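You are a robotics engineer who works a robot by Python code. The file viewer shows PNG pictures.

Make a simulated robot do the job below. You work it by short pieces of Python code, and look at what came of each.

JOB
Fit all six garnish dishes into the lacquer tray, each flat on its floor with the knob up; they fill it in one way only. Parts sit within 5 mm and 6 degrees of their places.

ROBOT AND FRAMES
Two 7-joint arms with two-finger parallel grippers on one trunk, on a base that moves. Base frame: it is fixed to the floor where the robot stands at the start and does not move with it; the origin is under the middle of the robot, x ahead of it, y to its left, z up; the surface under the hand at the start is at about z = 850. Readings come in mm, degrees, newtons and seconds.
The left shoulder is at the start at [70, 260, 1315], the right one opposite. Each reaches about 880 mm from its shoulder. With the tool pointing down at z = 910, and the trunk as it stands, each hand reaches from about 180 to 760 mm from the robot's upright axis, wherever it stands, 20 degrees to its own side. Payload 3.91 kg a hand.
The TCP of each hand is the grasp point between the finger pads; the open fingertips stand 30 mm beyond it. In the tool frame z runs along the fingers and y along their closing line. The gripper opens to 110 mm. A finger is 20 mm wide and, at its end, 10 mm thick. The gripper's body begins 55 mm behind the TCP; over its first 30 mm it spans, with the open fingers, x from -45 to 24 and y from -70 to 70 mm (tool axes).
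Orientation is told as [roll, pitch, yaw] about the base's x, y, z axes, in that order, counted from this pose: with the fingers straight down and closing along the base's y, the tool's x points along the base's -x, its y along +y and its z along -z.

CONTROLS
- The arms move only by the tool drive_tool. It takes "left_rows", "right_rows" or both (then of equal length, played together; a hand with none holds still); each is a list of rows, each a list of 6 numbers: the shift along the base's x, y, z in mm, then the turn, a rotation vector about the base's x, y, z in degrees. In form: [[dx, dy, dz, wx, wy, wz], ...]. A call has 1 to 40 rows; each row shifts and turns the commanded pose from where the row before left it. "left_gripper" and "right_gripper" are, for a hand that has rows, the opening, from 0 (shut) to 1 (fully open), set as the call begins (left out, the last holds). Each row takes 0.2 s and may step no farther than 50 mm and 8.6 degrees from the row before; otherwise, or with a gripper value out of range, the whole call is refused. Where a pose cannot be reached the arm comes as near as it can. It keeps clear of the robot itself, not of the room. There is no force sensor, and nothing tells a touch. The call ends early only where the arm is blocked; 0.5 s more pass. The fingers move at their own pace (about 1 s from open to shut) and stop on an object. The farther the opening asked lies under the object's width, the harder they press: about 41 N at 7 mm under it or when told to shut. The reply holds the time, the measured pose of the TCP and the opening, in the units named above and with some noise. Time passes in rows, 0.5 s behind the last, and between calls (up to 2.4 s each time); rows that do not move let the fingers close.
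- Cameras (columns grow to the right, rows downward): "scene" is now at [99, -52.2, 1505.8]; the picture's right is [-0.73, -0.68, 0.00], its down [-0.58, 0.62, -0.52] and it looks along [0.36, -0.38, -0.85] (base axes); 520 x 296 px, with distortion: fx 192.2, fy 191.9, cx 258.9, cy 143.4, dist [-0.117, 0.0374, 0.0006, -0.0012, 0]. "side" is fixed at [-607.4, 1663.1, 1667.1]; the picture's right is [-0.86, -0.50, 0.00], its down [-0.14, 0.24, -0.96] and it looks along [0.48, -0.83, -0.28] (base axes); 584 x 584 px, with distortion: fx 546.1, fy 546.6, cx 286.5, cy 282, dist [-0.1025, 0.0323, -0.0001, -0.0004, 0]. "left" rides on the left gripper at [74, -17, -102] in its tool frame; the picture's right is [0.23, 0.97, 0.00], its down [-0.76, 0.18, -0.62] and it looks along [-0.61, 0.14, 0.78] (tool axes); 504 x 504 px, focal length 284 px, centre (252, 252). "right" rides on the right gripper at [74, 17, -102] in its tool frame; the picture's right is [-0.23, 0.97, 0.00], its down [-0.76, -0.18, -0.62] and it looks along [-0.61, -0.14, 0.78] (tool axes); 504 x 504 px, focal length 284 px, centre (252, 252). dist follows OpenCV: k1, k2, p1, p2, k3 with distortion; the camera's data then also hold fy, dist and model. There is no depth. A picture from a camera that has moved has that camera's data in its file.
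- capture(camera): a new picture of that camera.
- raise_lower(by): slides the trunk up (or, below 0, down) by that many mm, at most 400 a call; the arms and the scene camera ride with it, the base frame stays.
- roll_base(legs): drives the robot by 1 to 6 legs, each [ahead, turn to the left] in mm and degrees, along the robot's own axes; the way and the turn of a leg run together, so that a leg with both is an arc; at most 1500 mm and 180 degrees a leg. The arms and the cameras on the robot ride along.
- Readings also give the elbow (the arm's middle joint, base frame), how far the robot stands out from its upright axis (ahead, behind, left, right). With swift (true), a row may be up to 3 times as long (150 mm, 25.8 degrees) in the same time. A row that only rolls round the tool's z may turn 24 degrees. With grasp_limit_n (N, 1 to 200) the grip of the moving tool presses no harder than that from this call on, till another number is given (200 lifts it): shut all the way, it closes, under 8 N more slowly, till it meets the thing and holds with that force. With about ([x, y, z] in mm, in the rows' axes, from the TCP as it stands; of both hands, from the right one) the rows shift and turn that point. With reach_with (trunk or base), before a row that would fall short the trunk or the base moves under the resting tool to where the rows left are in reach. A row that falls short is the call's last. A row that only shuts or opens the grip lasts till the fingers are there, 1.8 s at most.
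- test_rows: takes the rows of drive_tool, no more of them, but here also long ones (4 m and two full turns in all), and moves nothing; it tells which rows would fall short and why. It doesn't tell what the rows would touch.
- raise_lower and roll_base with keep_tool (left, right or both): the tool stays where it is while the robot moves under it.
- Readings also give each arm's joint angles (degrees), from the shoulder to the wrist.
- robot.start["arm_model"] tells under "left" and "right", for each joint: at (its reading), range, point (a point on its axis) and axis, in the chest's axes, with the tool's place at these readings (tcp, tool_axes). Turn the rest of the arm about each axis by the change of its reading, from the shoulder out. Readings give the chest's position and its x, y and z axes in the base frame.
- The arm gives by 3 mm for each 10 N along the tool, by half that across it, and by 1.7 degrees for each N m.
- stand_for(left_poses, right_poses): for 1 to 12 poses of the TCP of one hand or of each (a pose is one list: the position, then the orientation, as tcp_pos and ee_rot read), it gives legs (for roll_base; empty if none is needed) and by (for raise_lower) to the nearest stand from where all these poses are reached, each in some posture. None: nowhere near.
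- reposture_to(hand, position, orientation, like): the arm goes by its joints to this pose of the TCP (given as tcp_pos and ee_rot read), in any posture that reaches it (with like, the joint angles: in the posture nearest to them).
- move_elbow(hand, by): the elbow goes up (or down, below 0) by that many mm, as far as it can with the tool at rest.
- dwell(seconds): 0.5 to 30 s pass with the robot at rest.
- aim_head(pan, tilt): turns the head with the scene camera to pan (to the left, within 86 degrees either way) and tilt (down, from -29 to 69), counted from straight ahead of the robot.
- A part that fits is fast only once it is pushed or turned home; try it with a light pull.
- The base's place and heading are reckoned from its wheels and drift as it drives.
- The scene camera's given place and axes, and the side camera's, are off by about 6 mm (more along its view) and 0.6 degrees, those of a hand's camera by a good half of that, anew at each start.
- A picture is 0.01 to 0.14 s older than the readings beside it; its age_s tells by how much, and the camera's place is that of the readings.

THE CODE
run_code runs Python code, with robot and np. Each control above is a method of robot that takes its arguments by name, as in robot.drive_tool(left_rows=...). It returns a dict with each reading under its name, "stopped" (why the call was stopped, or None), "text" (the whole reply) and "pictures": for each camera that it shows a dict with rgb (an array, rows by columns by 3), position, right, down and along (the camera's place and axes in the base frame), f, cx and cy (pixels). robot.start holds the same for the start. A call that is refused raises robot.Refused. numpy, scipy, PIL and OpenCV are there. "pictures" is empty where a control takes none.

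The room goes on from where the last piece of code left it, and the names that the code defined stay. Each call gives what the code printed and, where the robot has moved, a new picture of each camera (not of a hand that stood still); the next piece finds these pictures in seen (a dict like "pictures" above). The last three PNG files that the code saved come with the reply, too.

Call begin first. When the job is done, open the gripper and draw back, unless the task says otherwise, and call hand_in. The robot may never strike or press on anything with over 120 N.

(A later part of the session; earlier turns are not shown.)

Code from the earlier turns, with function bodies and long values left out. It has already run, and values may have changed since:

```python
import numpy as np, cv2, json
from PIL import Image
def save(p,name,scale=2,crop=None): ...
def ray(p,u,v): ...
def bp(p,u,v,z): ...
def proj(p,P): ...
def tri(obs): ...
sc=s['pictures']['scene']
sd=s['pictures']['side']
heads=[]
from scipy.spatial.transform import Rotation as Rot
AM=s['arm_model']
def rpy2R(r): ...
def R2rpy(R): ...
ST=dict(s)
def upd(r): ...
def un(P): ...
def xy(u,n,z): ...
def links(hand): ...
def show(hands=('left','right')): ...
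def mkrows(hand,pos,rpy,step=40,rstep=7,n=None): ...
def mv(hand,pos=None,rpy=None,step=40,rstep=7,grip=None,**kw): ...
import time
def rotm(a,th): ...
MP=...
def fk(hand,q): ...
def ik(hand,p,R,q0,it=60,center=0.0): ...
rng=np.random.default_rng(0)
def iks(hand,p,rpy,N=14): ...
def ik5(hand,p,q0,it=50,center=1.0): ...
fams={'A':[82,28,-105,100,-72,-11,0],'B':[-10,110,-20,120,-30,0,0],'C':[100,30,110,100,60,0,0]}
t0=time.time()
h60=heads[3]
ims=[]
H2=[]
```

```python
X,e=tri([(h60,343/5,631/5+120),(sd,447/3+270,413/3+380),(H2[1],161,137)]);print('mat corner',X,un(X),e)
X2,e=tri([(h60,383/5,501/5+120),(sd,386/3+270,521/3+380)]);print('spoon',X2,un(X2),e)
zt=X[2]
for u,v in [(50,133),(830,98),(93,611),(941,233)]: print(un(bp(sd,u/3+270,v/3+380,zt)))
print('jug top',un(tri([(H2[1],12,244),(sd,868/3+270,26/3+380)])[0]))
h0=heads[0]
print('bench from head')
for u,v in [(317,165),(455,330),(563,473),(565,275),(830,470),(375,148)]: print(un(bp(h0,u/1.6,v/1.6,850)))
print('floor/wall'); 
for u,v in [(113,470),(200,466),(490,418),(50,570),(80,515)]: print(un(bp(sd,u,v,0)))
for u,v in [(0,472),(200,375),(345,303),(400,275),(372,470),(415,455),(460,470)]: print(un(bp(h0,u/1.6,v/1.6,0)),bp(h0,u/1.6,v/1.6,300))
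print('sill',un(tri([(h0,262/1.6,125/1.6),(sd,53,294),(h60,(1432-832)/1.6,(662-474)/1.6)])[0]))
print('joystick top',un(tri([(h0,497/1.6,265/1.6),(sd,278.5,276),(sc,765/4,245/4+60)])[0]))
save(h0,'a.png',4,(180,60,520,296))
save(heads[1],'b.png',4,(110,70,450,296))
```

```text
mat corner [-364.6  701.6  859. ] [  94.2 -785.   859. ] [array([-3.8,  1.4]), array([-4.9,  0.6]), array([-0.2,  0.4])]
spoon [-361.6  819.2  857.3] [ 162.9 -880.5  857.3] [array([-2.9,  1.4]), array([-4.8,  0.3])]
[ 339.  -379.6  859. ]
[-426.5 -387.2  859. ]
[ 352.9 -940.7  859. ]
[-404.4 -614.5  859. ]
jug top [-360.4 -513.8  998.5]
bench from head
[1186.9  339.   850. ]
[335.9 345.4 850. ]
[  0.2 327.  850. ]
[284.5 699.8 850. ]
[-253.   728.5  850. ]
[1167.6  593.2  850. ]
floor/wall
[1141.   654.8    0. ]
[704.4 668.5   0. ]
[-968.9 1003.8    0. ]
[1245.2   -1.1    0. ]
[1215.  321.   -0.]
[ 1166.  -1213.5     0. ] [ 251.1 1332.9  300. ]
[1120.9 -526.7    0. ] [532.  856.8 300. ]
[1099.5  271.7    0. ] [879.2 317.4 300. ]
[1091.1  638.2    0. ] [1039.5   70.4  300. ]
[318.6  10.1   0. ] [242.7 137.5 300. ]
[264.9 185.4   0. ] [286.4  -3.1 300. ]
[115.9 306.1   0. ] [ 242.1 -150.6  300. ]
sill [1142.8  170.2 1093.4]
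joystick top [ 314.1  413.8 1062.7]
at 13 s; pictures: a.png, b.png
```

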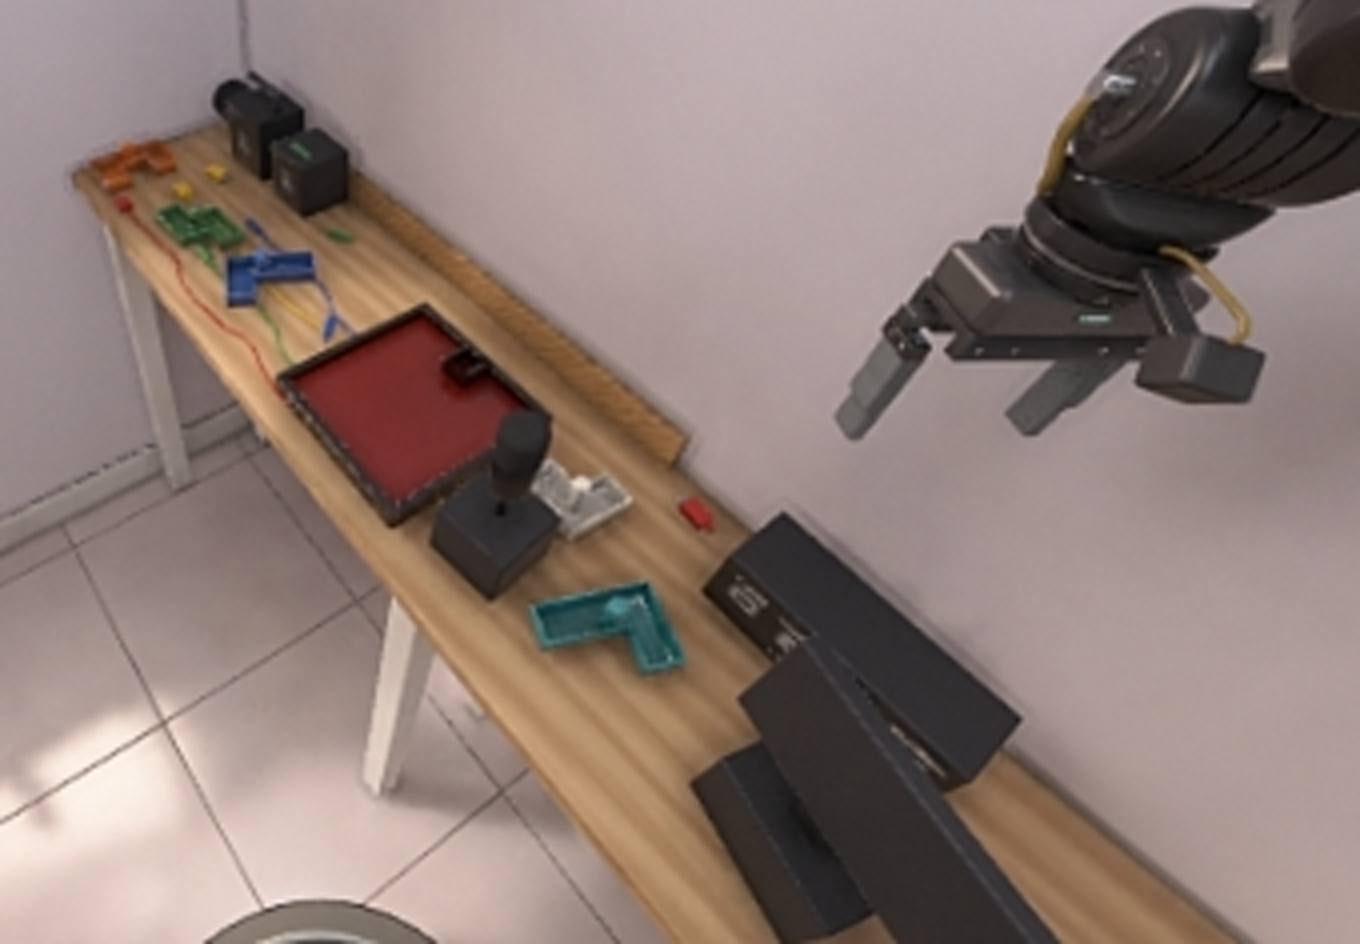

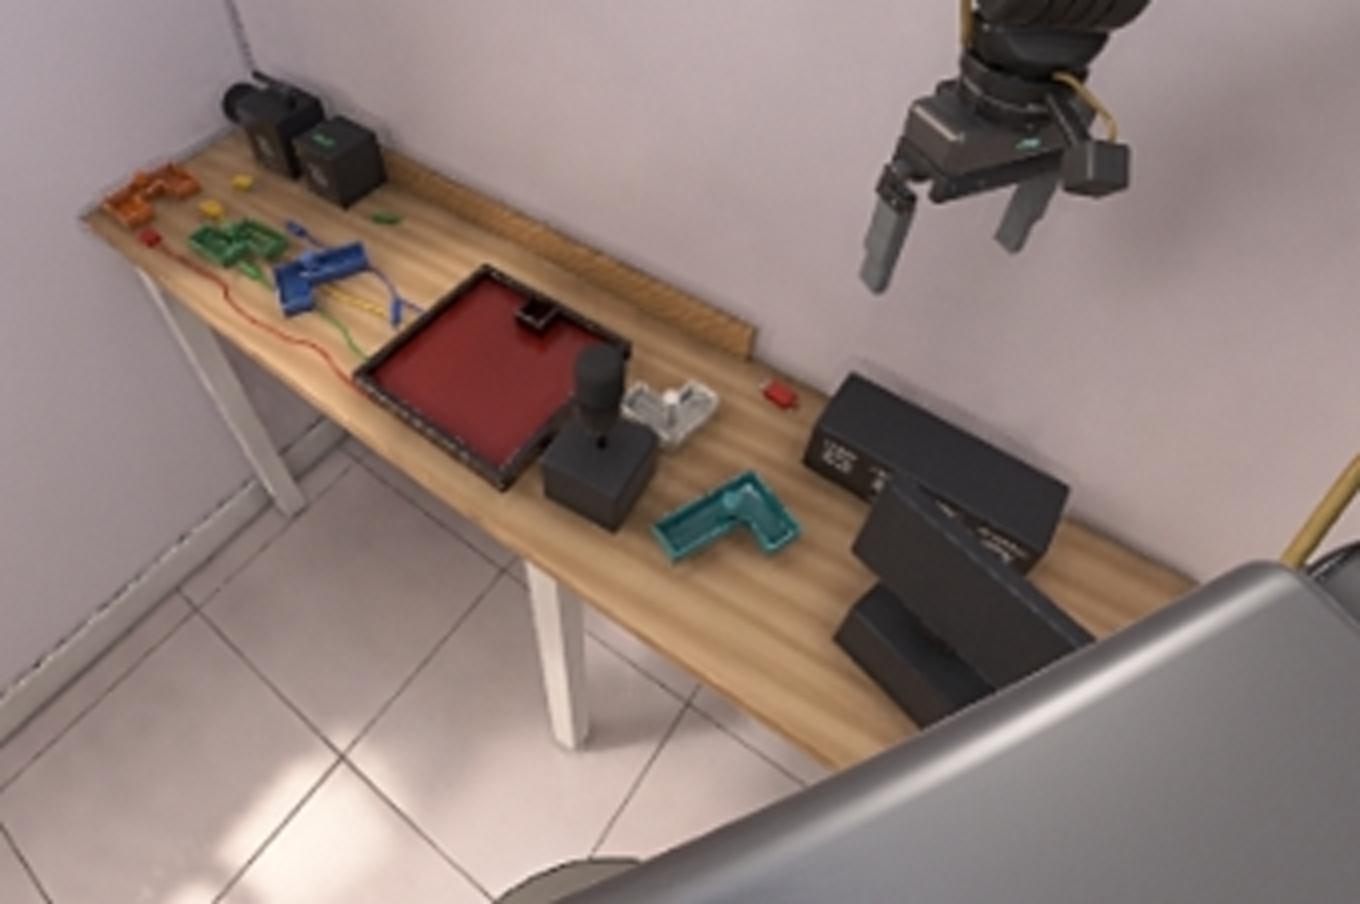

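```python
r1=seen['right'] if 'right' in seen else None
r1=robot.capture(camera='right')['pictures']['right']
save(r1,'a.png',3,(0,0,504,300))
print('monitor corner',un(tri([(h0,810/4+180,643/4+60),(r1,212,55)])[0]),tri([(h0,810/4+180,643/4+60),(r1,212,55)])[1])
print('box corner',un(tri([(h0,785/4+180,513/4+60),(r1,187,203)])[0]))
print('box corner2',un(tri([(h0,1020/4+180,720/4+60),(r1,27,80)])[0]))
Y,e=tri([(heads[2],470/1.6,(765-474)/1.6),(sd,440,299)]);print('yellow',Y,un(Y),e)
for z in (1150,1100,1000,920):
  for yaw in (0,30,60,90):
    q,e,m,pts=ik('right',np.array([0,-760,z-1315.]),rpy2R([0,0,yaw]),ST['right_joint angles'],center=1)
    print(z,yaw,q,round(e,1),round(m),un(pts[3]+[0,0,1315]),un(pts[4]+[0,0,1315]))
```

```text
monitor corner [  82.4  448.9 1049.5] [array([1.4, 1.2]), array([4.4, 4.8])]
box corner [160.5 629.3 934.8]
box corner2 [-55.5 615.6 941.7]
yellow [ -46.8 -693.9  909.5] [-429.7  546.9  909.5] [array([-1.9,  1.3]), array([ 2.1, -1. ])]
1150 0 [ 36.3 136.3 -87.2  94.  -47.5  33.   61.8] 0.0 11 [-371.1  405.  1519.4] [-390.9  608.3 1405. ]
1150 30 [ 36.  136.4 -87.3  94.1 -47.1  33.1  32. ] 0.0 11 [-370.3  405.5 1520.3] [-390.8  608.1 1404.9]
1150 60 [ 35.1 136.5 -87.7  94.2 -45.7  33.5   2.6] 0.0 11 [-367.8  406.7 1522.8] [-390.7  607.6 1404.6]
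1150 90 [ 33.9 136.6 -88.3  94.5 -43.8  33.9 -26.6] 0.0 10 [-364.3  408.5 1526.1] [-390.5  606.8 1404.3]
1100 0 [ 37.3 132.3 -93.7  94.8 -40.4  28.7  64.8] 0.0 15 [-375.8  422.5 1498.1] [-396.2  609.  1358. ]
1100 30 [ 36.7 132.3 -93.9  94.9 -39.4  28.9  35.2] 0.0 15 [-374.1  423.7 1499.7] [-396.2  608.6 1357.8]
1100 60 [ 32.8 132.3 -95.1  95.4 -34.   30.    7.5] 0.0 15 [-363.9  430.8 1508.4] [-395.9  606.6 1357.1]
1100 90 [ 29.2 132.2 -96.2  95.9 -29.   30.8 -20.4] 0.0 15 [-354.3  437.7 1515.2] [-396.   604.9 1356.6]
1000 0 [  26.4  119.9 -107.6   93.   -11.9   23.5   76.4] 0.0 27 [-348.9  491.9 1456.9] [-405.3  607.1 1261. ]
1000 30 [  23.7  119.5 -107.5   93.1   -9.1   23.7   47.7] 0.0 28 [-343.2  497.1 1458.3] [-405.7  606.4 1261. ]
1000 60 [  12.1  117.8 -106.7   93.2    3.    23.9   23.5] 0.0 29 [-318.7  519.4 1460.1] [-407.8  604.1 1260.8]
1000 90 [   8.2  117.2 -106.3   93.2    6.9   23.8   -4.6] 0.0 30 [-310.6  526.7 1459.2] [-408.7  603.5 1260.9]
920 0 [  -9.8  104.4 -100.7   86.    21.1   18.    94. ] 0.0 43 [-295.3  566.3 1380. ] [-416.2  607.2 1183.7]
920 30 [-12.1 104.3 -99.4  85.9  22.3  17.8  64.7] 0.0 43 [-292.8  568.1 1378.6] [-416.6  607.3 1183.8]
920 60 [-14.5 104.2 -98.1  85.8  23.5  17.6  35.3] 0.0 43 [-290.4  570.  1377.3] [-417.   607.3 1183.9]
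920 90 [-15.1 104.2 -97.8  85.8  23.8  17.6   5.5] 0.0 43 [-289.8  570.4 1376.9] [-417.1  607.4 1183.9]
at 13 s; pictures: a.png
```

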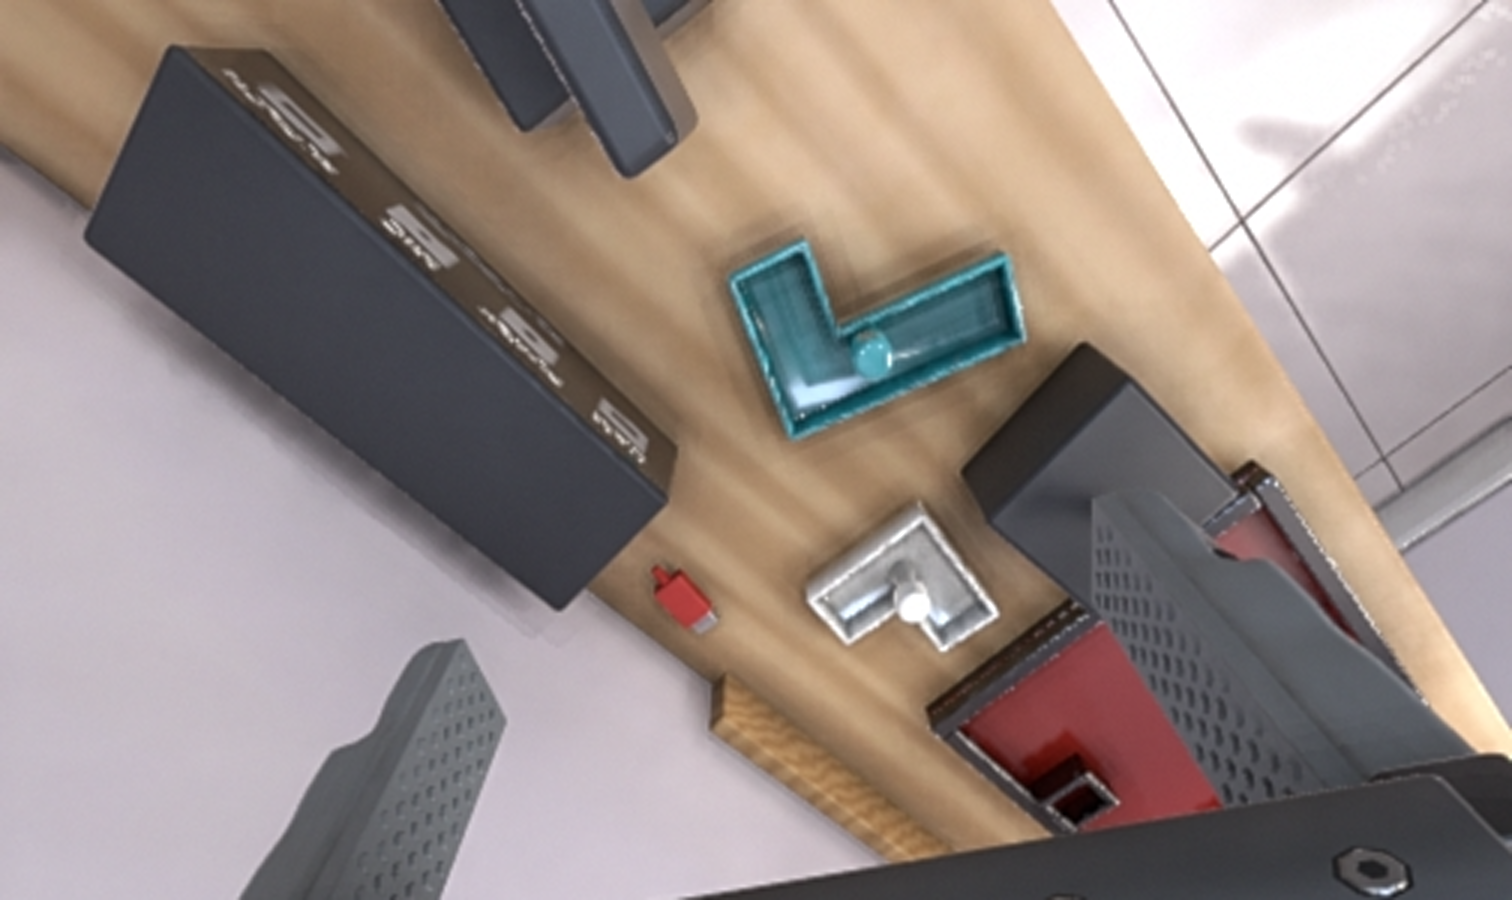

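```python
for u,v in [(0,145),(85,205),(585,590),(712,685),(885,860),(1052,0),(1512,790)]: print(un(bp(r1,u/3,v/3,850)))
for p in ([400,100,-250],[420,50,-250],[380,80,-300],[450,150,-250],[450,100,-200],[350,100,-300],[400,120,-330]):
    q,e,m,pts=ik('left',np.array(p,float),rpy2R([0,0,-30]),ST['left_joint angles'],center=1)
    print(p,q,round(e,1),round(m),pts[3],np.hypot(*pts[3][:2]).round(),pts[4])
```

```text
[-134.1  655.3  850. ]
[-100.3  653.5  850. ]
[175.3 656.5 850. ]
[273.7 655.9 850. ]
[472.3 685.8 850. ]
[157.6 318.8 850. ]
[741.2 340.2 850. ]
[400, 100, -250] [ 108.    12.9 -110.6  125.2  -66.7    5.2  170.2] 0.0 2 [430.1 316.  105.8] 534.0 [393.4 102.4  17.2]
[420, 50, -250] [ 106.3    6.2 -108.2  115.4  -68.4    7.8  168.1] 0.0 4 [436.7 271.6  97.1] 514.0 [410.   53.3  16.8]
[380, 80, -300] [ 89.5  11.1 -97.2 123.5 -84.   -4.3 172. ] 1.1 0 [447.  303.   -6.8] 540.0 [386.8  78.2 -32.8]
[450, 150, -250] [ 107.4   21.1 -112.2  118.4  -68.6    6.9  155.4] 0.0 15 [420.  369.8  97.3] 560.0 [440.7 150.9  17. ]
[450, 100, -200] [ 113.5   14.2 -109.4  115.4  -68.3   15.   160.1] 0.0 12 [416.8 324.9 139.9] 528.0 [430.3 103.5  64.9]
[350, 100, -300] [ 88.   14.9 -96.2 129.5 -84.   -4.1 172. ] 14.7 0 [443.1 327.4 -16.3] 551.0 [373.6 104.7 -35.4]
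[400, 120, -330] [  95.7   15.2 -113.3  122.   -68.5   -6.6  164.4] 0.0 8 [441.7 332.2  25.1] 553.0 [408.6 117.8 -63. ]
at 13 s; pictures: none, as the robot has not moved
```

```python
r=mv('left',[470,250,1125],[0,0,-30]); show(['left'])
r=mv('left',[430,140,1115],[0,0,-70]); show(['left'])
r=upd(robot.raise_lower(by=85)); 
r=upd(robot.roll_base(legs=[[-70,0]])); show(); print(r['text'])
r=upd(robot.aim_head(pan=-30,tilt=45))
```

```text
t 14.5 base [-1.7, -1.1, -0.2] un [-2. -0.] out [519.0, 284.0, 530.0, 534.0] chest z 1313.8 stopped None
left tcp [468.9, 249.9, 1124.5] un [ 528.2   57.8 1124.5] rot [0.2, 0.0, -30.2] w 110.0 q [118.1, 34.8, -116.7, 118.4, -70.7, 15.3, 140.6] 
    elbow un [ 559.  -170.4 1457.5] wrist un [ 509.    48.9 1389.1]
t 16.3 base [-1.7, -1.1, -0.2] un [-2. -0.] out [500.0, 284.0, 432.0, 535.0] chest z 1315.8 stopped None
left tcp [431.0, 139.8, 1114.7] un [ 434.8  127.4 1114.7] rot [0.0, 0.1, -70.0] w 110.0 q [116.2, 19.6, -112.7, 123.3, -65.7, 13.6, 121.5] 
    elbow un [ 538.9  -69.7 1465.5] wrist un [ 420.7  114.  1380.4]
t 19.5 base [-70.0, 1.4, 0.0] un [-57.  -40.6] out [499.0, 284.0, 432.0, 535.0] chest z 1398.2 stopped None
left tcp [359.7, 139.4, 1200.9] un [ 375.7   87.5 1200.9] rot [0.1, 0.0, -70.0] w 110.0 q [116.6, 19.7, -112.6, 123.2, -65.7, 14.1, 121.6] 
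    elbow un [ 479.6 -107.4 1554.2] wrist un [ 361.2   74.2 1466.4]
right tcp [310.4, -311.8, 1283.2] un [  80.7  432.5 1283.2] rot [0.1, -0.1, 0.5] w 110.0 q [-24.9, 146.7, 26.9, 135.6, -44.4, 25.1, 172.3] 
    elbow un [-127.8  470.2 1678.2] wrist un [  54.9  410.5 1544. ]
time: 19.5
left_tcp_pos: [359.7, 139.4, 1200.9]
left_ee_rot: [0.1, 0.0, -70.0]
left_grip_width: 110.0
left_joint angles: [116.6, 19.7, -112.6, 123.2, -65.7, 14.1, 121.6]
left_elbow: [335.7, 359.0, 1554.2]
right_tcp_pos: [310.4, -311.8, 1283.2]
right_ee_rot: [0.1, -0.1, 0.5]
right_grip_width: 110.0
right_joint angles: [-24.9, 146.7, 26.9, 135.6, -44.4, 25.1, 172.3]
right_elbow: [159.4, -460.4, 1678.2]
trunk travel left (down, up): [-908.0, 32.0]
robot x, y, heading: [-70.0, 1.4, 0.0]
stands out: [499.0, 284.0, 432.0, 535.0]
chest position: [-72.1, -0.6, 1398.2]
chest axes: [[1.0, -0.0007, 0.0013], [0.0007, 1.0, 0.0], [-0.0013, 0.0, 1.0]]
head pan, tilt: [86.0, 50.0]
at 22 s; pictures: scene, right, left, side
```

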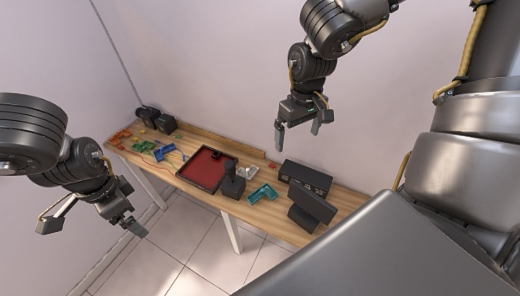

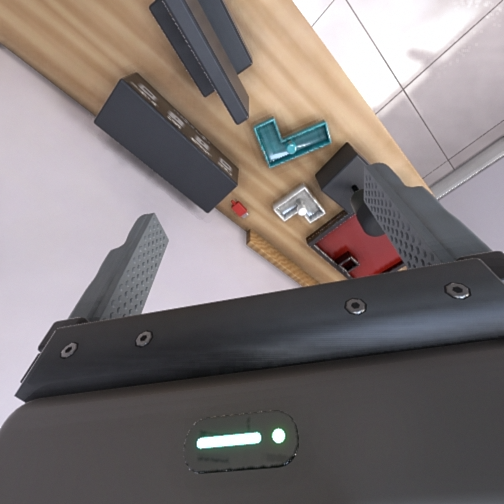

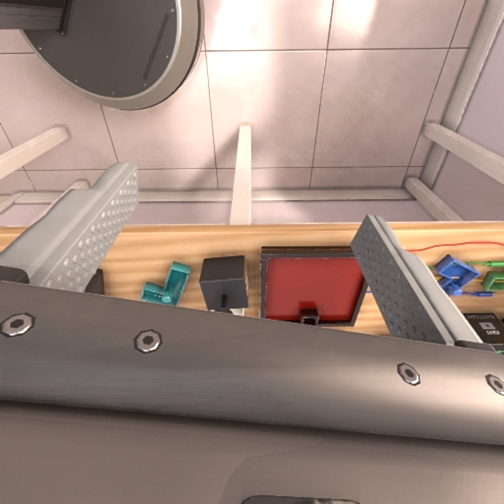

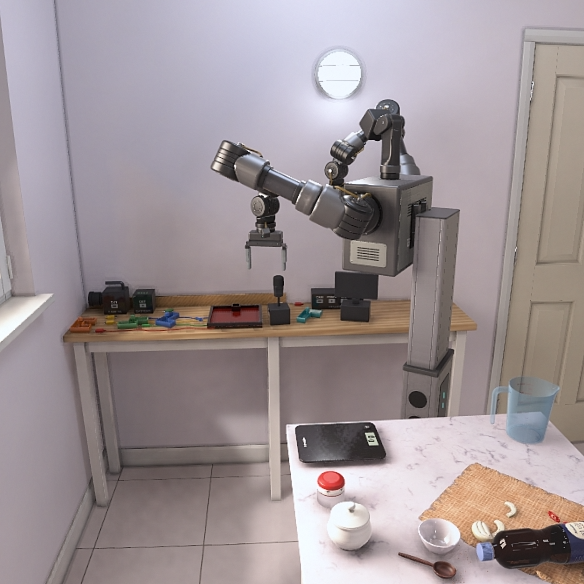

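```python
r=upd(robot.roll_base(legs=[[0,-55.7]])); show()
def rob(x,y,z):
    bx,by,h=ST['robot x, y, heading']; h=np.radians(h)
    return np.array([bx+x*np.cos(h)-y*np.sin(h),by+x*np.sin(h)+y*np.cos(h),z])
def hd(): return ST['robot x, y, heading'][2]
r=mv('right',rob(370,-480,1200),[0,0,hd()+20]); show(['right'])
r=mv('right',rob(260,-600,1130),[0,0,hd()+40]); show(['right'])
r=upd(robot.aim_head(pan=-25,tilt=45))
```

```text
t 25.0 base [-68.4, -1.0, -56.2] un [-57.1 -37.7] out [501.0, 284.0, 433.0, 533.0] chest z 1397.7 stopped None
left tcp [285.6, -281.1, 1200.0] un [  77.5  393.2 1200. ] rot [-0.1, 0.2, -126.3] w 110.0 q [116.6, 19.7, -112.6, 123.1, -65.7, 14.1, 121.5] 
    elbow un [ 300.4  367.2 1550.1] wrist un [  81.9  375.  1465.3]
right tcp [-116.1, -490.5, 1282.9] un [-372.3  339.8 1282.9] rot [0.1, 0.1, -56.1] w 110.0 q [-24.8, 146.7, 26.9, 135.5, -44.4, 25.2, 172.3] 
    elbow un [-516.3  187.9 1679.7] wrist un [-367.7  305.8 1543.9]
t 26.4 base [-68.4, -1.0, -56.2] un [-57.1 -37.7] out [500.0, 284.0, 430.0, 668.0] chest z 1397.0 stopped None
right tcp [-264.8, -578.8, 1198.1] un [-544.9  328.9 1198.1] rot [0.3, 0.1, -36.0] w 110.0 q [-24.8, 120.9, 12.0, 124.4, -61.1, 14.4, 117.7] 
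    elbow un [-639.5  135.2 1566.4] wrist un [-531.8  314.6 1463.9]
t 28.0 base [-68.4, -1.0, -56.2] un [-57.1 -37.7] out [501.0, 284.0, 432.0, 689.0] chest z 1398.7 stopped None
right tcp [-419.7, -549.2, 1132.4] un [-656.2  217.2 1132.4] rot [0.0, -0.2, -16.1] w 110.0 q [13.4, 112.4, -41.8, 120.5, -55.8, 5.9, 71.3] 
    elbow un [-676.    16.7 1525.1] wrist un [-648.1  212.4 1400. ]
at 29 s; pictures: scene, right, left, side
```

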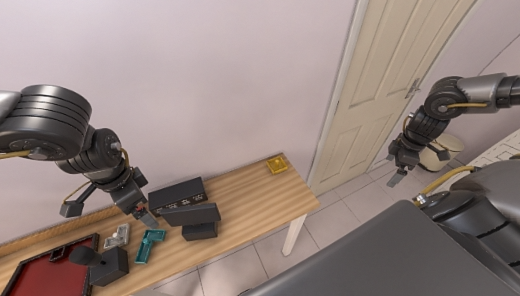

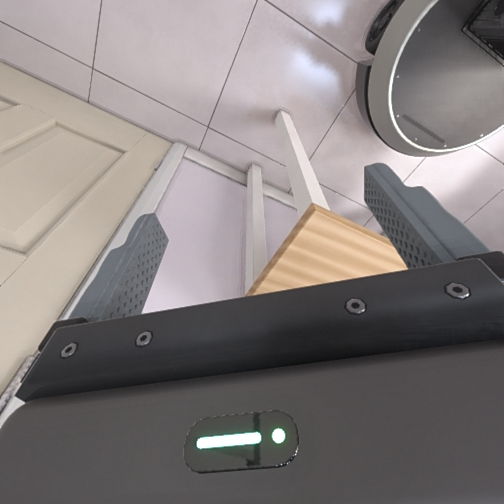

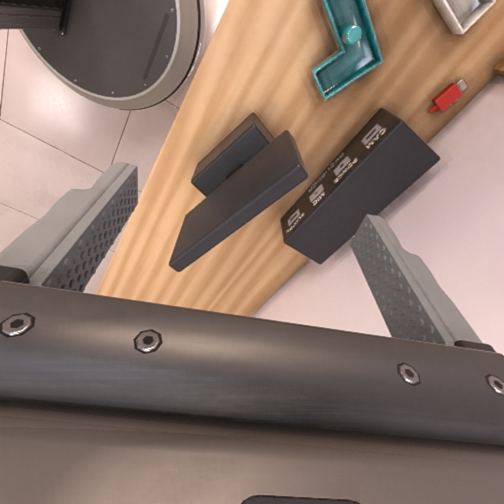

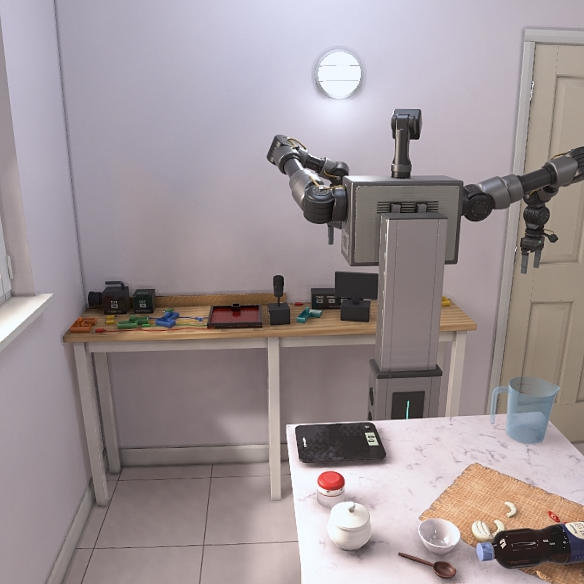

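```python
def tochest(pos,rpy):
    C=np.array(ST['chest axes']).T; c=np.array(ST['chest position'])
    return C.T@(np.asarray(pos,float)-c), C.T@rpy2R(rpy)
def fromchest(P):
    C=np.array(ST['chest axes']).T; c=np.array(ST['chest position']); return P@C.T+c
def plan(hand,pos,rpy,q0=None):
    p,R=tochest(pos,rpy)
    q,e,m,pts=ik(hand,p,R,ST[hand+'_joint angles'] if q0 is None else q0,center=1)
    return q,round(e,1),round(m),un(fromchest(pts[3])),un(fromchest(pts[4]))
tgt=rob(380,-480,1100); rp=[0,0,hd()+40]
A=plan('right',tgt,rp,[95,50,-105,110,-65,0,90]); print(A)
q0=np.array(ST['right_joint angles'])
for t in np.linspace(0,1,7):
    pts,axs,tc,R=fk('right',q0+(A[0]-q0)*t); print(un(fromchest(pts[3])),un(fromchest(tc)),R[:,2])
p=seen['scene']; save(p,'a.png',8,(240,135,320,195))
print(un(bp(p,277,164,875)))
```

```text
(array([ 100.4,   74.3, -110.5,  118.4,  -79.5,   -2.5,   93.1]), np.float64(0.0), 5, array([-675.9,  152.7, 1411.1]), array([-542.9,  340.4, 1367.4]))
[-675.7   16.8 1524.7] [-655.3  215.9 1131.8] [ 0.  0. -1.]
[-688.2    1.7 1477.9] [-637.1  211.8 1102.6] [ 0.   0.1 -1. ]
[-695.4    8.3 1433.6] [-609.1  223.2 1077.4] [ 0.   0.1 -1. ]
[-697.5   33.4 1400. ] [-578.9  245.9 1062.4] [ 0.   0.2 -1. ]
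[-694.7   71.1 1383.2] [-553.8  274.9 1060.6] [-0.   0.2 -1. ]
[-687.4  113.6 1386.8] [-539.7  306.6 1072.9] [-0.   0.1 -1. ]
[-675.9  152.7 1411.1] [-540.4  338.1 1100. ] [ 0. -0. -1.]
[-432.4  581.8  875. ]
at 29 s; pictures: a.png
```

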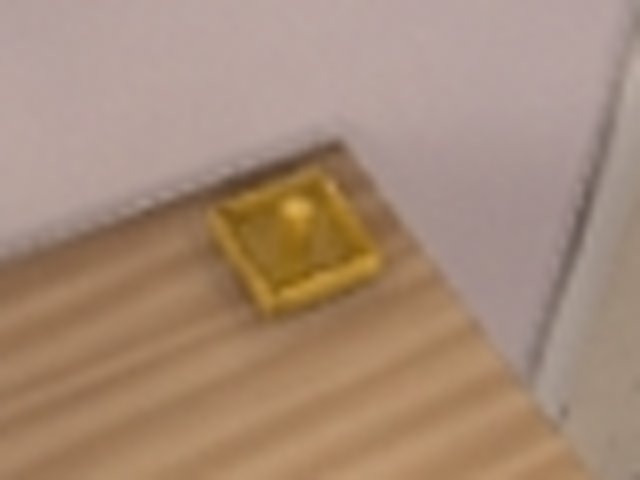

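```python
p=seen['right']; save(p,'a.png',4,(140,90,340,300))
for u,v in [(187,146),(240,169),(290,192)]: print(un(bp(p,u,v,0)))
for u,v in [(313,204),(246,294),(385,237)]: print('bench',un(bp(p,u,v,850)))
r=upd(robot.reposture_to(hand='right',position=list(map(float,tgt)),orientation=[0,0,float(rp[2])],like=list(map(float,A[0])))); show(['right'])
r=mv('right',xy(-440,480,1080),[0,0,hd()+15]); show(['right'])
```

```text
[-760.1  634.4    0. ]
[-513.3  626.4    0. ]
[-252.   623.9    0. ]
bench [-511.7  297.8  850. ]
bench [-517.1  523.3  850. ]
bench [-369.3  296.4  850. ]
t 32.7 base [-68.4, -1.0, -56.2] un [-57.1 -37.7] out [501.0, 284.0, 431.0, 691.0] chest z 1406.7 stopped None
right tcp [-254.9, -583.8, 1099.2] un [-539.6  338.6 1099.2] rot [0.3, 0.2, -16.2] w 110.0 q [98.1, 74.2, -109.3, 118.0, -78.8, -3.1, 92.7] 
    elbow un [-676.3  155.6 1412.2] wrist un [-544.2  342.  1368.1]
t 34.4 base [-68.4, -1.0, -56.2] un [-57.1 -37.7] out [575.0, 284.0, 431.0, 596.0] chest z 1406.6 stopped None
right tcp [-93.9, -643.4, 1081.8] un [-440.1  478.6 1081.8] rot [-0.3, -0.2, -41.5] w 110.0 q [96.2, 46.6, -113.6, 96.1, -70.7, 1.8, 124.0] 
    elbow un [-579.9  305.8 1425.3] wrist un [-437.4  475.  1349.1]
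at 34 s; pictures: scene, right, side, a.png
```

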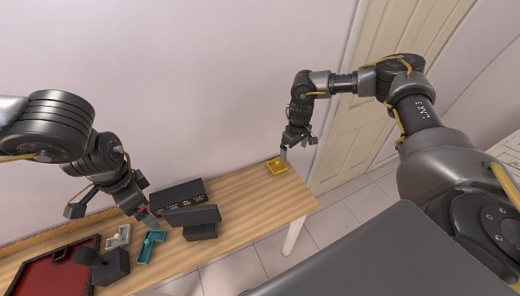

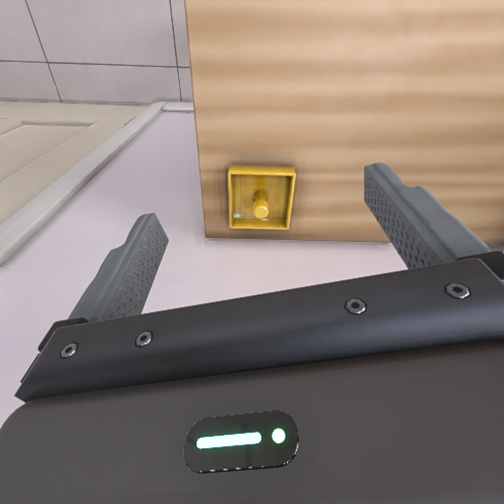

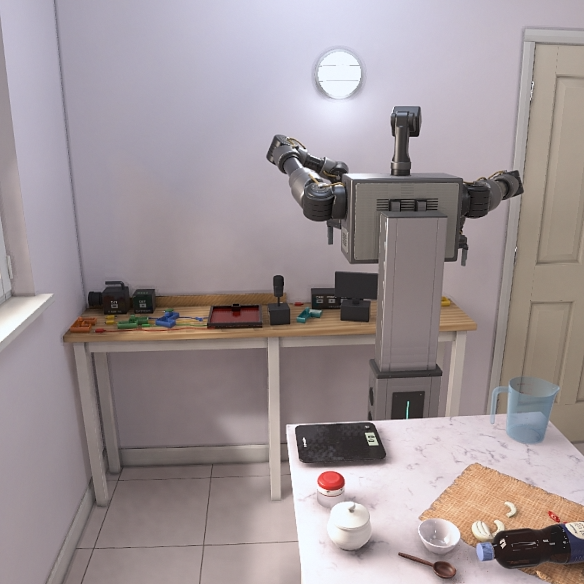

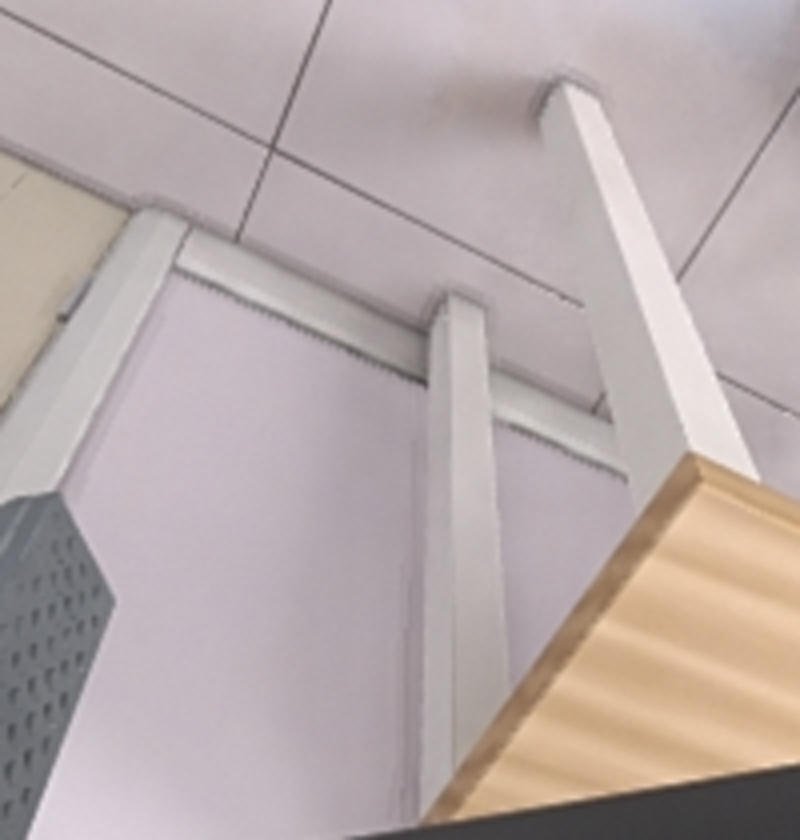

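```python
VIEWS=[]
def snap(hand,tag=''):
    r=upd(robot.capture(camera=hand)); p=r['pictures'][hand]
    v=dict(p); v['hand']=hand; v['tag']=tag; v['tcp']=np.array(ST[hand+'_tcp_pos']); v['rot']=np.array(ST[hand+'_ee_rot']); v['q']=np.array(ST[hand+'_joint angles']); v['w']=ST[hand+'_grip_width']; v['base']=list(ST['robot x, y, heading'])
    v['keys']=list(r.keys())
    VIEWS.append(v); return v
def camtool(v):
    R=rpy2R(v['rot']); Rc=np.stack([v['right'],v['down'],v['along']],1)
    return R.T@(v['position']-v['tcp']),R.T@Rc
v=snap('right','y'); print(v['keys'])
print(un(bp(v,261,210,900)),[un(bp(v,a,b,875)) for a,b in [(228,171),(295,174),(290,229),(230,228)]],[un(bp(v,a,b,850)) for a,b in [(206,237),(385,241)]])
K=un(bp(v,261,210,900))
for (du,dn,z,yaw) in [(0,-25,990,15),(50,-45,980,50),(-50,-45,980,-15)]:
    r=mv('right',xy(K[0]+du,K[1]+dn,z),[0,0,hd()+yaw]); robot.dwell(seconds=0.5); v=snap('right','y'); show(['right'])
np.set_printoptions(precision=4)
for v in VIEWS: a,b=camtool(v); print(a,b.T.ravel())
np.set_printoptions(precision=1)
save(np.hstack([v['rgb'][:320] for v in VIEWS[1:4]]),'a.png',1.3)
save(VIEWS[1],'b.png',5,(170,110,350,290))
```

```text
['stopped', 'text', 'taken', 'pictures']
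[-428.6  567.2  900. ] [array([-466.9,  532.1,  875. ]), array([-390.7,  533.9,  875. ]), array([-388.6,  609.3,  875. ]), array([-466.8,  609.6,  875. ])] [array([-504. ,  642.9,  850. ]), array([-244.2,  643.7,  850. ])]
t 35.6 base [-68.4, -1.0, -56.2] un [-57.1 -37.7] out [640.0, 284.0, 432.0, 532.0] chest z 1406.2 stopped None
right tcp [-48.3, -690.8, 991.7] un [-429.2  543.5  991.7] rot [0.1, -0.2, -40.8] w 110.0 q [84.5, 34.5, -114.9, 69.6, -62.0, 5.2, 111.8] 
    elbow un [-513.6  349.6 1360.3] wrist un [-423.6  538.6 1256.7]
t 37.7 base [-68.4, -1.0, -56.2] un [-57.1 -37.7] out [626.0, 284.0, 431.0, 518.0] chest z 1407.6 stopped None
right tcp [-17.6, -644.2, 978.6] un [-377.6  522.3  978.6] rot [-0.1, 0.2, -6.0] w 110.0 q [85.4, 31.6, -118.6, 78.3, -59.0, 2.0, 88.1] 
    elbow un [-498.6  359.1 1367.5] wrist un [-374.2  519.7 1247. ]
t 40.7 base [-68.4, -1.0, -56.2] un [-57.1 -37.7] out [618.0, 284.0, 431.0, 565.0] chest z 1406.7 stopped None
right tcp [-101.9, -699.6, 977.7] un [-478.4  520.5  977.7] rot [0.0, 0.1, -71.3] w 110.0 q [78.9, 41.8, -105.3, 69.5, -65.9, 0.1, 133.8] 
    elbow un [-552.5  321.4 1338.6] wrist un [-479.4  520.2 1245.6]
[  73.8398   17.6811 -101.1523] [-0.2255  0.9743  0.0011 -0.7629 -0.1758 -0.6222 -0.6059 -0.1412  0.7829]
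[  73.0058   18.8912 -100.2226] [-0.2272  0.9739 -0.0013 -0.7631 -0.1789 -0.6211 -0.6051 -0.1401  0.7838]
[  72.8823   17.3378 -101.3766] [-0.231   0.973  -0.001  -0.7613 -0.1815 -0.6225 -0.6059 -0.143   0.7826]
[  73.3739   16.4348 -102.5721] [-0.2293  0.9734 -0.0014 -0.7617 -0.1803 -0.6224 -0.6061 -0.1417  0.7827]
at 41 s; pictures: scene, right, side, a.png, b.png
```

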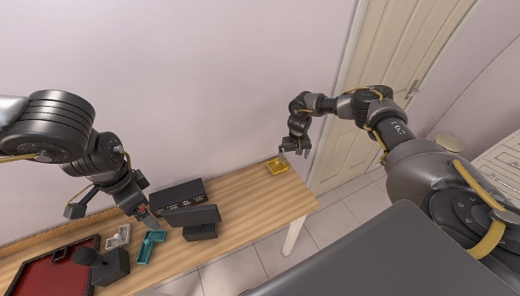

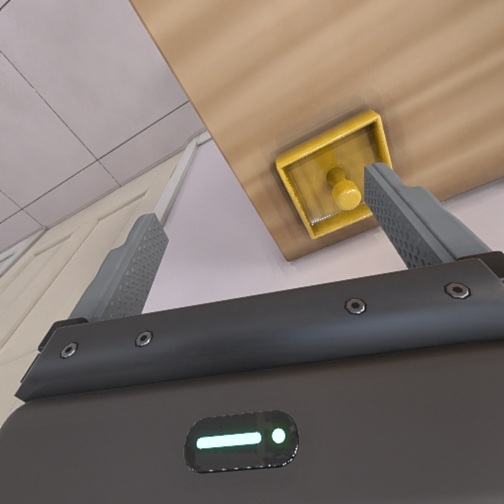

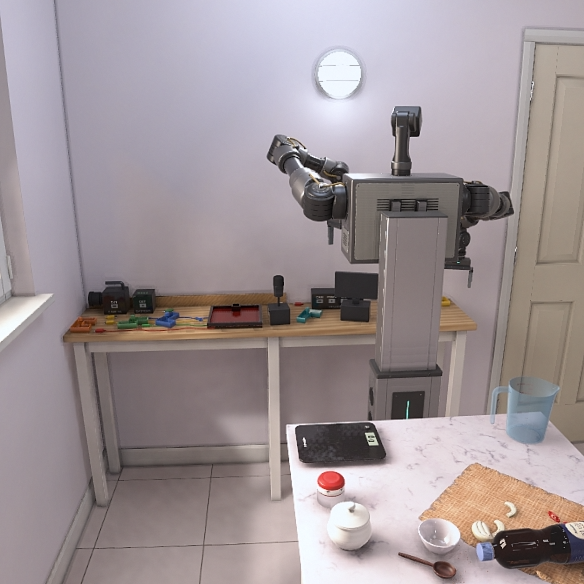

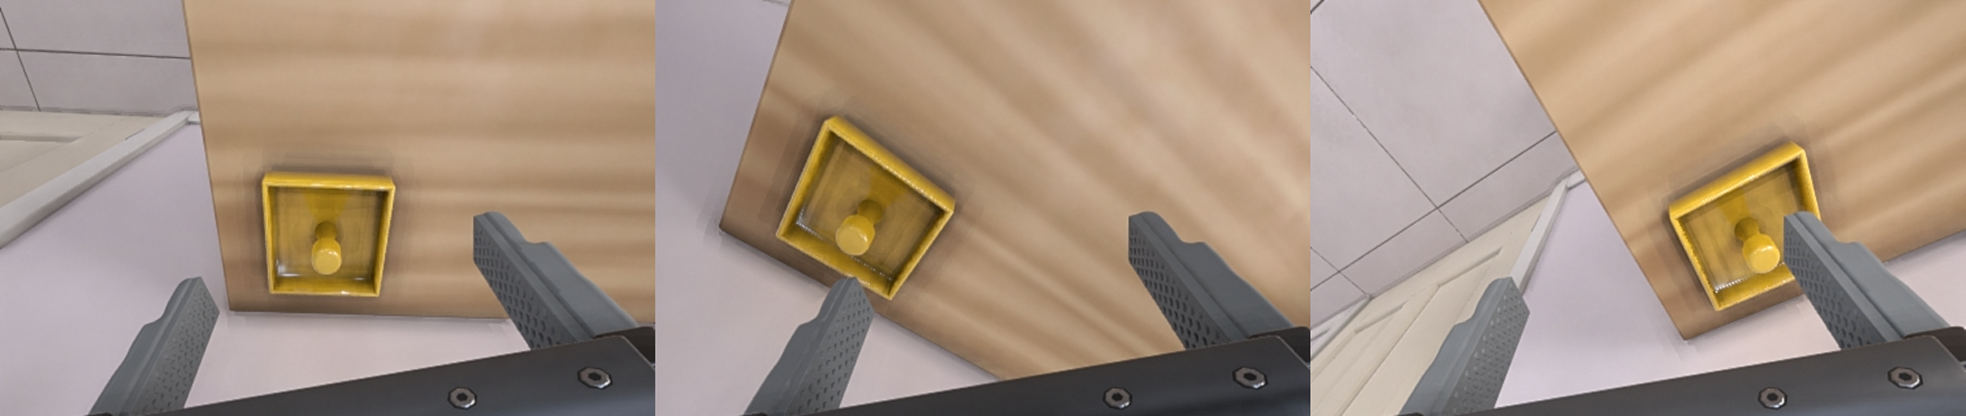

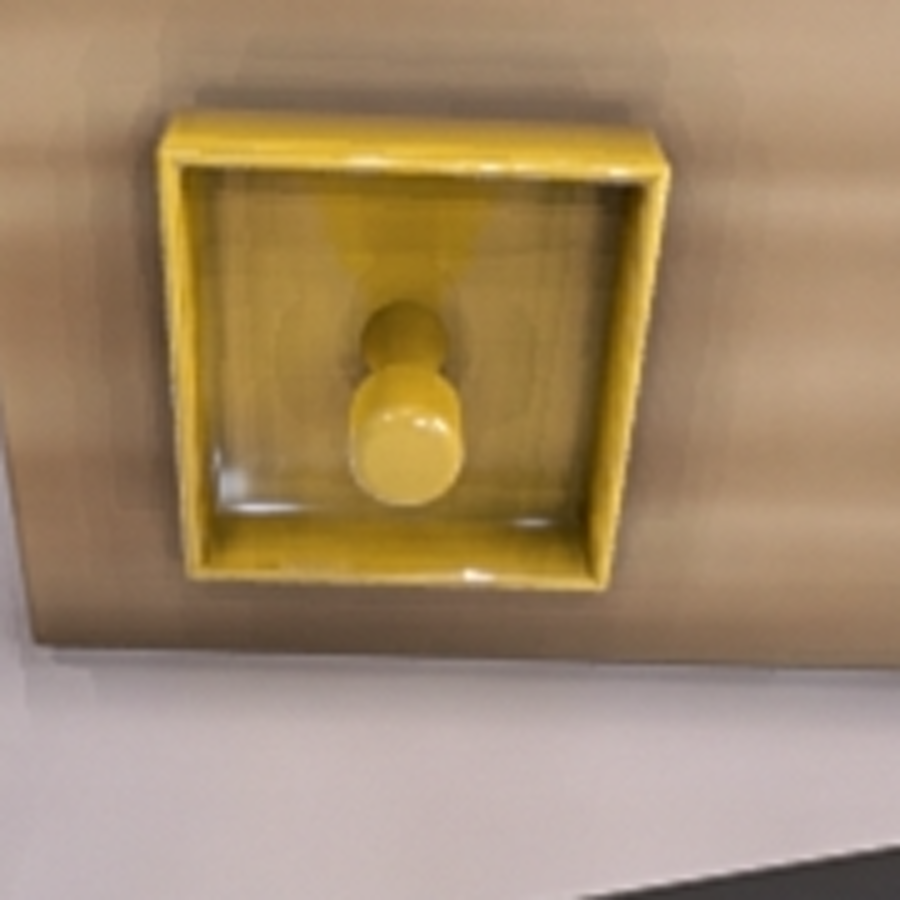

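```python
np.set_printoptions(precision=4)
for i in range(4):
    r=robot.capture(camera='right'); p=r['pictures']['right']; print(p['position'],p['right'],p['along'],r['taken'])
for i in range(3):
    r=upd(robot.dwell(seconds=0.5)); print(r['right_tcp_pos'],r['right_ee_rot'],r['right_joint angles'])
    p=robot.capture(camera='right')['pictures']['right']; print(p['position'],p['right'])
np.set_printoptions(precision=1)
print(r['text'])
```

```text
[-109.8 -625.  1080.4] [0.9955 0.0949 0.001 ] [ 0.0597 -0.6182 -0.7838] 
[-109.8 -625.  1080.4] [0.9955 0.0949 0.001 ] [ 0.0597 -0.6182 -0.7838] 
[-109.8 -625.  1080.4] [0.9955 0.0949 0.001 ] [ 0.0597 -0.6182 -0.7838] 
[-109.8 -625.  1080.4] [0.9955 0.0949 0.001 ] [ 0.0597 -0.6182 -0.7838] 
[-101.7, -699.8, 977.4] [0.1, 0.0, -71.5] [78.9, 41.8, -105.3, 69.4, -65.9, 0.1, 133.7]
[-109.6 -625.  1080.4] [0.9955 0.0953 0.0007]
[-101.7, -699.8, 977.5] [0.1, 0.0, -71.5] [78.9, 41.8, -105.3, 69.4, -65.9, 0.1, 133.7]
[-109.6 -625.  1080.4] [0.9955 0.0953 0.0007]
[-101.7, -699.8, 977.5] [0.1, 0.0, -71.5] [78.9, 41.8, -105.3, 69.4, -65.9, 0.1, 133.7]
[-109.6 -625.  1080.4] [0.9955 0.0953 0.0007]
time: 42.7
left_tcp_pos: [286.0, -283.3, 1199.3]
left_ee_rot: [-0.2, 0.2, -126.2]
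left_grip_width: 110.0
left_joint angles: [115.2, 19.5, -112.8, 123.0, -65.8, 12.7, 121.4]
left_elbow: [455.8, -141.8, 1551.6]
right_tcp_pos: [-101.7, -699.8, 977.5]
right_ee_rot: [0.1, 0.0, -71.5]
right_grip_width: 110.0
right_joint angles: [78.9, 41.8, -105.3, 69.4, -65.9, 0.1, 133.7]
right_elbow: [-275.3, -576.9, 1338.6]
trunk travel left (down, up): [-917.0, 23.0]
robot x, y, heading: [-68.4, -1.0, -56.2]
stands out: [618.0, 284.0, 431.0, 564.0]
chest position: [-69.4, 0.6, 1406.3]
chest axes: [[0.5534, -0.8329, -0.0002], [0.8329, 0.5534, 0.0001], [0.0, -0.0002, 1.0]]
head pan, tilt: [-25.1, 45.0]
at 43 s; pictures: scene, side
```

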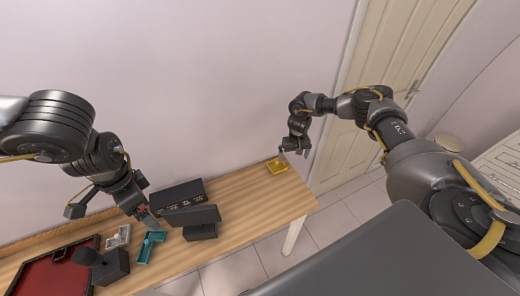

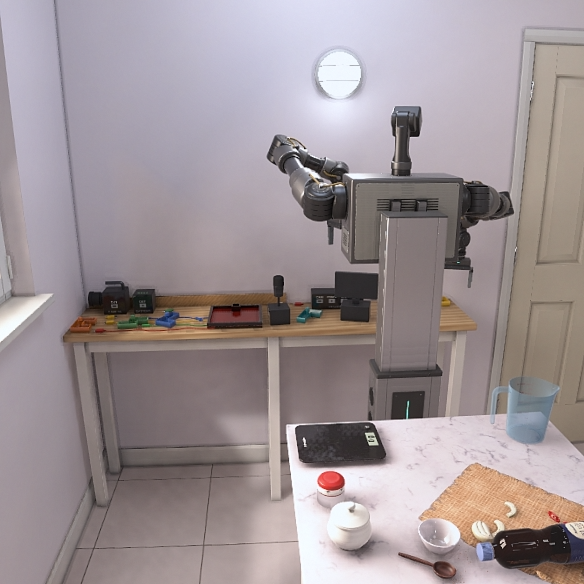

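```python
from scipy.ndimage import map_coordinates, gaussian_filter
from matplotlib.path import Path as MPath
```

```text
Traceback (most recent call last):
  File "code17", line 3, in <module>
    from matplotlib.path import Path as MPath
ModuleNotFoundError: No module named 'matplotlib'
at 43 s; pictures: none, as the robot has not moved
```

```python
from scipy.ndimage import map_coordinates, gaussian_filter
def inpoly(P,poly):
    x,y=P[:,0:1],P[:,1:2]; a=poly; b=np.roll(poly,-1,0)
    c=((a[:,1]>y)!=(b[:,1]>y))&(x<(b[:,0]-a[:,0])*(y-a[:,1])/(b[:,1]-a[:,1]+1e-12)+a[:,0])
    return c.sum(1)%2==1
def outline(cells):
    S=set(map(tuple,cells)); E={}
    for (i,j) in S:
        if (i,j-1) not in S: E[(i,j)]=(i+1,j)
        if (i+1,j) not in S: E[(i+1,j)]=(i+1,j+1)
        if (i,j+1) not in S: E[(i+1,j+1)]=(i,j+1)
        if (i-1,j) not in S: E[(i,j+1)]=(i,j)
    p=min(E); L=[p]
    while E[L[-1]]!=p: L.append(E[L[-1]])
    L=np.array(L,float); d1=L-np.roll(L,1,0); d2=np.roll(L,-1,0)-L
    k=np.abs(d1-d2).sum(1)>0
    n=np.stack([-d1[:,1],d1[:,0]],1)+np.stack([-d2[:,1],d2[:,0]],1)
    return L[k],n[k]     # vertices (CCW), inward offset direction
CAL={'right':np.zeros(6),'left':np.zeros(6)}
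def camp(v,cal=None):
    cal=CAL[v['hand']] if cal is None else cal
    Rg=np.stack([v['right'],v['down'],v['along']],1); U,_,Vt=np.linalg.svd(Rg); Rg=U@Vt
    R=Rg@Rot.from_rotvec(cal[3:6],degrees=True).as_matrix()
    return dict(position=v['position']+Rg@cal[:3],right=R[:,0],down=R[:,1],along=R[:,2],f=v['f'],cx=v['cx']-0.5,cy=v['cy']-0.5)
def lab(v):
    if 'lab' not in v:
        L=cv2.cvtColor(np.ascontiguousarray(v['rgb']).astype(np.float32)/255,cv2.COLOR_RGB2Lab)
        v['lab']=np.stack([gaussian_filter(L[...,i],0.6) for i in range(3)],-1)
    return v['lab']
NOMC={'right':np.array([74,17,-102.]),'left':np.array([74,-17,-102.])}
def nomR(hand):
    C=NOMC[hand]; h=np.array([C[0],C[1],0])/np.hypot(C[0],C[1]); a=np.radians(38.55)
    al=-h*np.sin(a)+np.array([0,0,np.cos(a)]); ri=np.array([-h[1],h[0],0]); return np.stack([ri,np.cross(al,ri),al],1)
def toolpose(v):
    Rg=np.stack([v['right'],v['down'],v['along']],1); U,_,Vt=np.linalg.svd(Rg); Rg=U@Vt
    R=Rg@nomR(v['hand']).T; return v['position']-R@NOMC[v['hand']],R
def gmask(v):
    if 'gm' in v: return v['gm']
    m=np.zeros((504,504),np.uint8); t,R=toolpose(v); c=camp(v); w=v['w']/2
    for sg in (1,-1):
        for (z0,z1,th) in ((-55,12,18),(0,31,11)):
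            B=np.array([[x,sg*y,z] for x in(-11,11) for y in(w-0.5,w+th) for z in (z0,z1)])
            cv2.fillConvexPoly(m,cv2.convexHull(proj(c,B@R.T+t).astype(np.int32)),1)
    pl=np.array([[0,345],[40,316],[504,244],[504,504],[0,504]]) if v['hand']=='right' else np.array([[0,262],[35,280],[490,336],[504,345],[504,504],[0,504]])
    cv2.fillPoly(m,[pl.astype(np.int32)],1)
    m=cv2.dilate(m,np.ones((7,7),np.uint8)); m[:4]=1;m[-4:]=1;m[:,:4]=1;m[:,-4:]=1
    v['gm']=m>0; return v['gm']
def search(v,uv,nr,rng_,wl=(0.6,1,1),prior=None):
    ts=np.arange(-rng_-1,rng_+1.01,0.25); L=lab(v); tg=np.stack([-nr[:,1],nr[:,0]],1)
    prof=0
    for o in (-1,0,1):
        Q=uv[:,None,:]+nr[:,None,:]*ts[None,:,None]+o*tg[:,None,:]
        prof=prof+np.stack([map_coordinates(L[...,i],[Q[...,1],Q[...,0]],order=1,mode='nearest')*wl[i] for i in range(3)],-1)/3
    g=np.linalg.norm(prof[:,4:]-prof[:,:-4],axis=-1); tt=ts[2:-2]
    pk=np.zeros_like(g,bool); pk[:,1:-1]=(g[:,1:-1]>=g[:,:-2])&(g[:,1:-1]>=g[:,2:])
    sc=g*pk*np.exp(-0.5*(tt/(prior or rng_))**2)
    k=np.clip(sc.argmax(1),1,len(tt)-2); i=np.arange(len(k))
    a,b,c=g[i,k-1],g[i,k],g[i,k+1]; d=np.clip(0.5*(a-c)/(a-2*b+c-1e-9),-1,1)
    return tt[k]+0.25*d,b*(sc.max(1)>0)
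def Rz(a): a=np.radians(a); return np.array([[np.cos(a),-np.sin(a),0],[np.sin(a),np.cos(a),0],[0,0,1]])
def mark(v,segs,name=None,scale=4,crop=None,cal=None,pts=None,col=(255,0,255)):
    c=camp(v,cal) if 'hand' in v else v
    A=[proj(c,s_) for s_ in segs]
    if crop is None:
        Q=np.vstack(A); crop=np.clip(np.r_[Q.min(0)-15,Q.max(0)+15],0,504).astype(int)
    im=cv2.resize(np.ascontiguousarray(v['rgb'][crop[1]:crop[3],crop[0]:crop[2]]),None,fx=scale,fy=scale,interpolation=cv2.INTER_CUBIC)
    f=lambda Q:np.round(((Q-crop[:2]+0.5)*scale-0.5)*16).astype(np.int32)
    for Q in A: cv2.polylines(im,[f(Q)],False,col,1,cv2.LINE_AA,4)
    if pts is not None:
        for q in f(pts): cv2.circle(im,tuple(map(int,q)),20,(0,255,255),-1,cv2.LINE_AA,4)
    if name: Image.fromarray(im).save(name)
    return im
def tile(ims,name,nc=2):
    h=max(i.shape[0] for i in ims);w=max(i.shape[1] for i in ims); nr=-(-len(ims)//nc)
    o=np.zeros((h*nr,w*nc,3),np.uint8)
    for k,i in enumerate(ims): o[(k//nc)*h:(k//nc)*h+i.shape[0],(k%nc)*w:(k%nc)*w+i.shape[1]]=i
    Image.fromarray(o).save(name)
tile([cv2.resize(np.ascontiguousarray(VIEWS[i]['rgb'][y:y+165,x:x+190]),None,fx=4,fy=4,interpolation=cv2.INTER_CUBIC) for i,x,y in [(0,170,120),(1,160,100),(2,45,80),(3,260,100)]],'a.png')
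for v in VIEWS: t,R=toolpose(v); print(t-v['tcp'],R2rpy(R)-v['rot'])
```

```text
[ 0.3  0.4 -0.9] [-0.   0.1 -0.1]
[ 1.7  0.9 -2. ] [ 0.1  0.1 -0.2]
[ 0.9 -0.2 -0.7] [ 0.1  0.  -0.4]
[-0.6 -0.7  0.5] [ 0.1  0.  -0.3]
at 43 s; pictures: a.png
```

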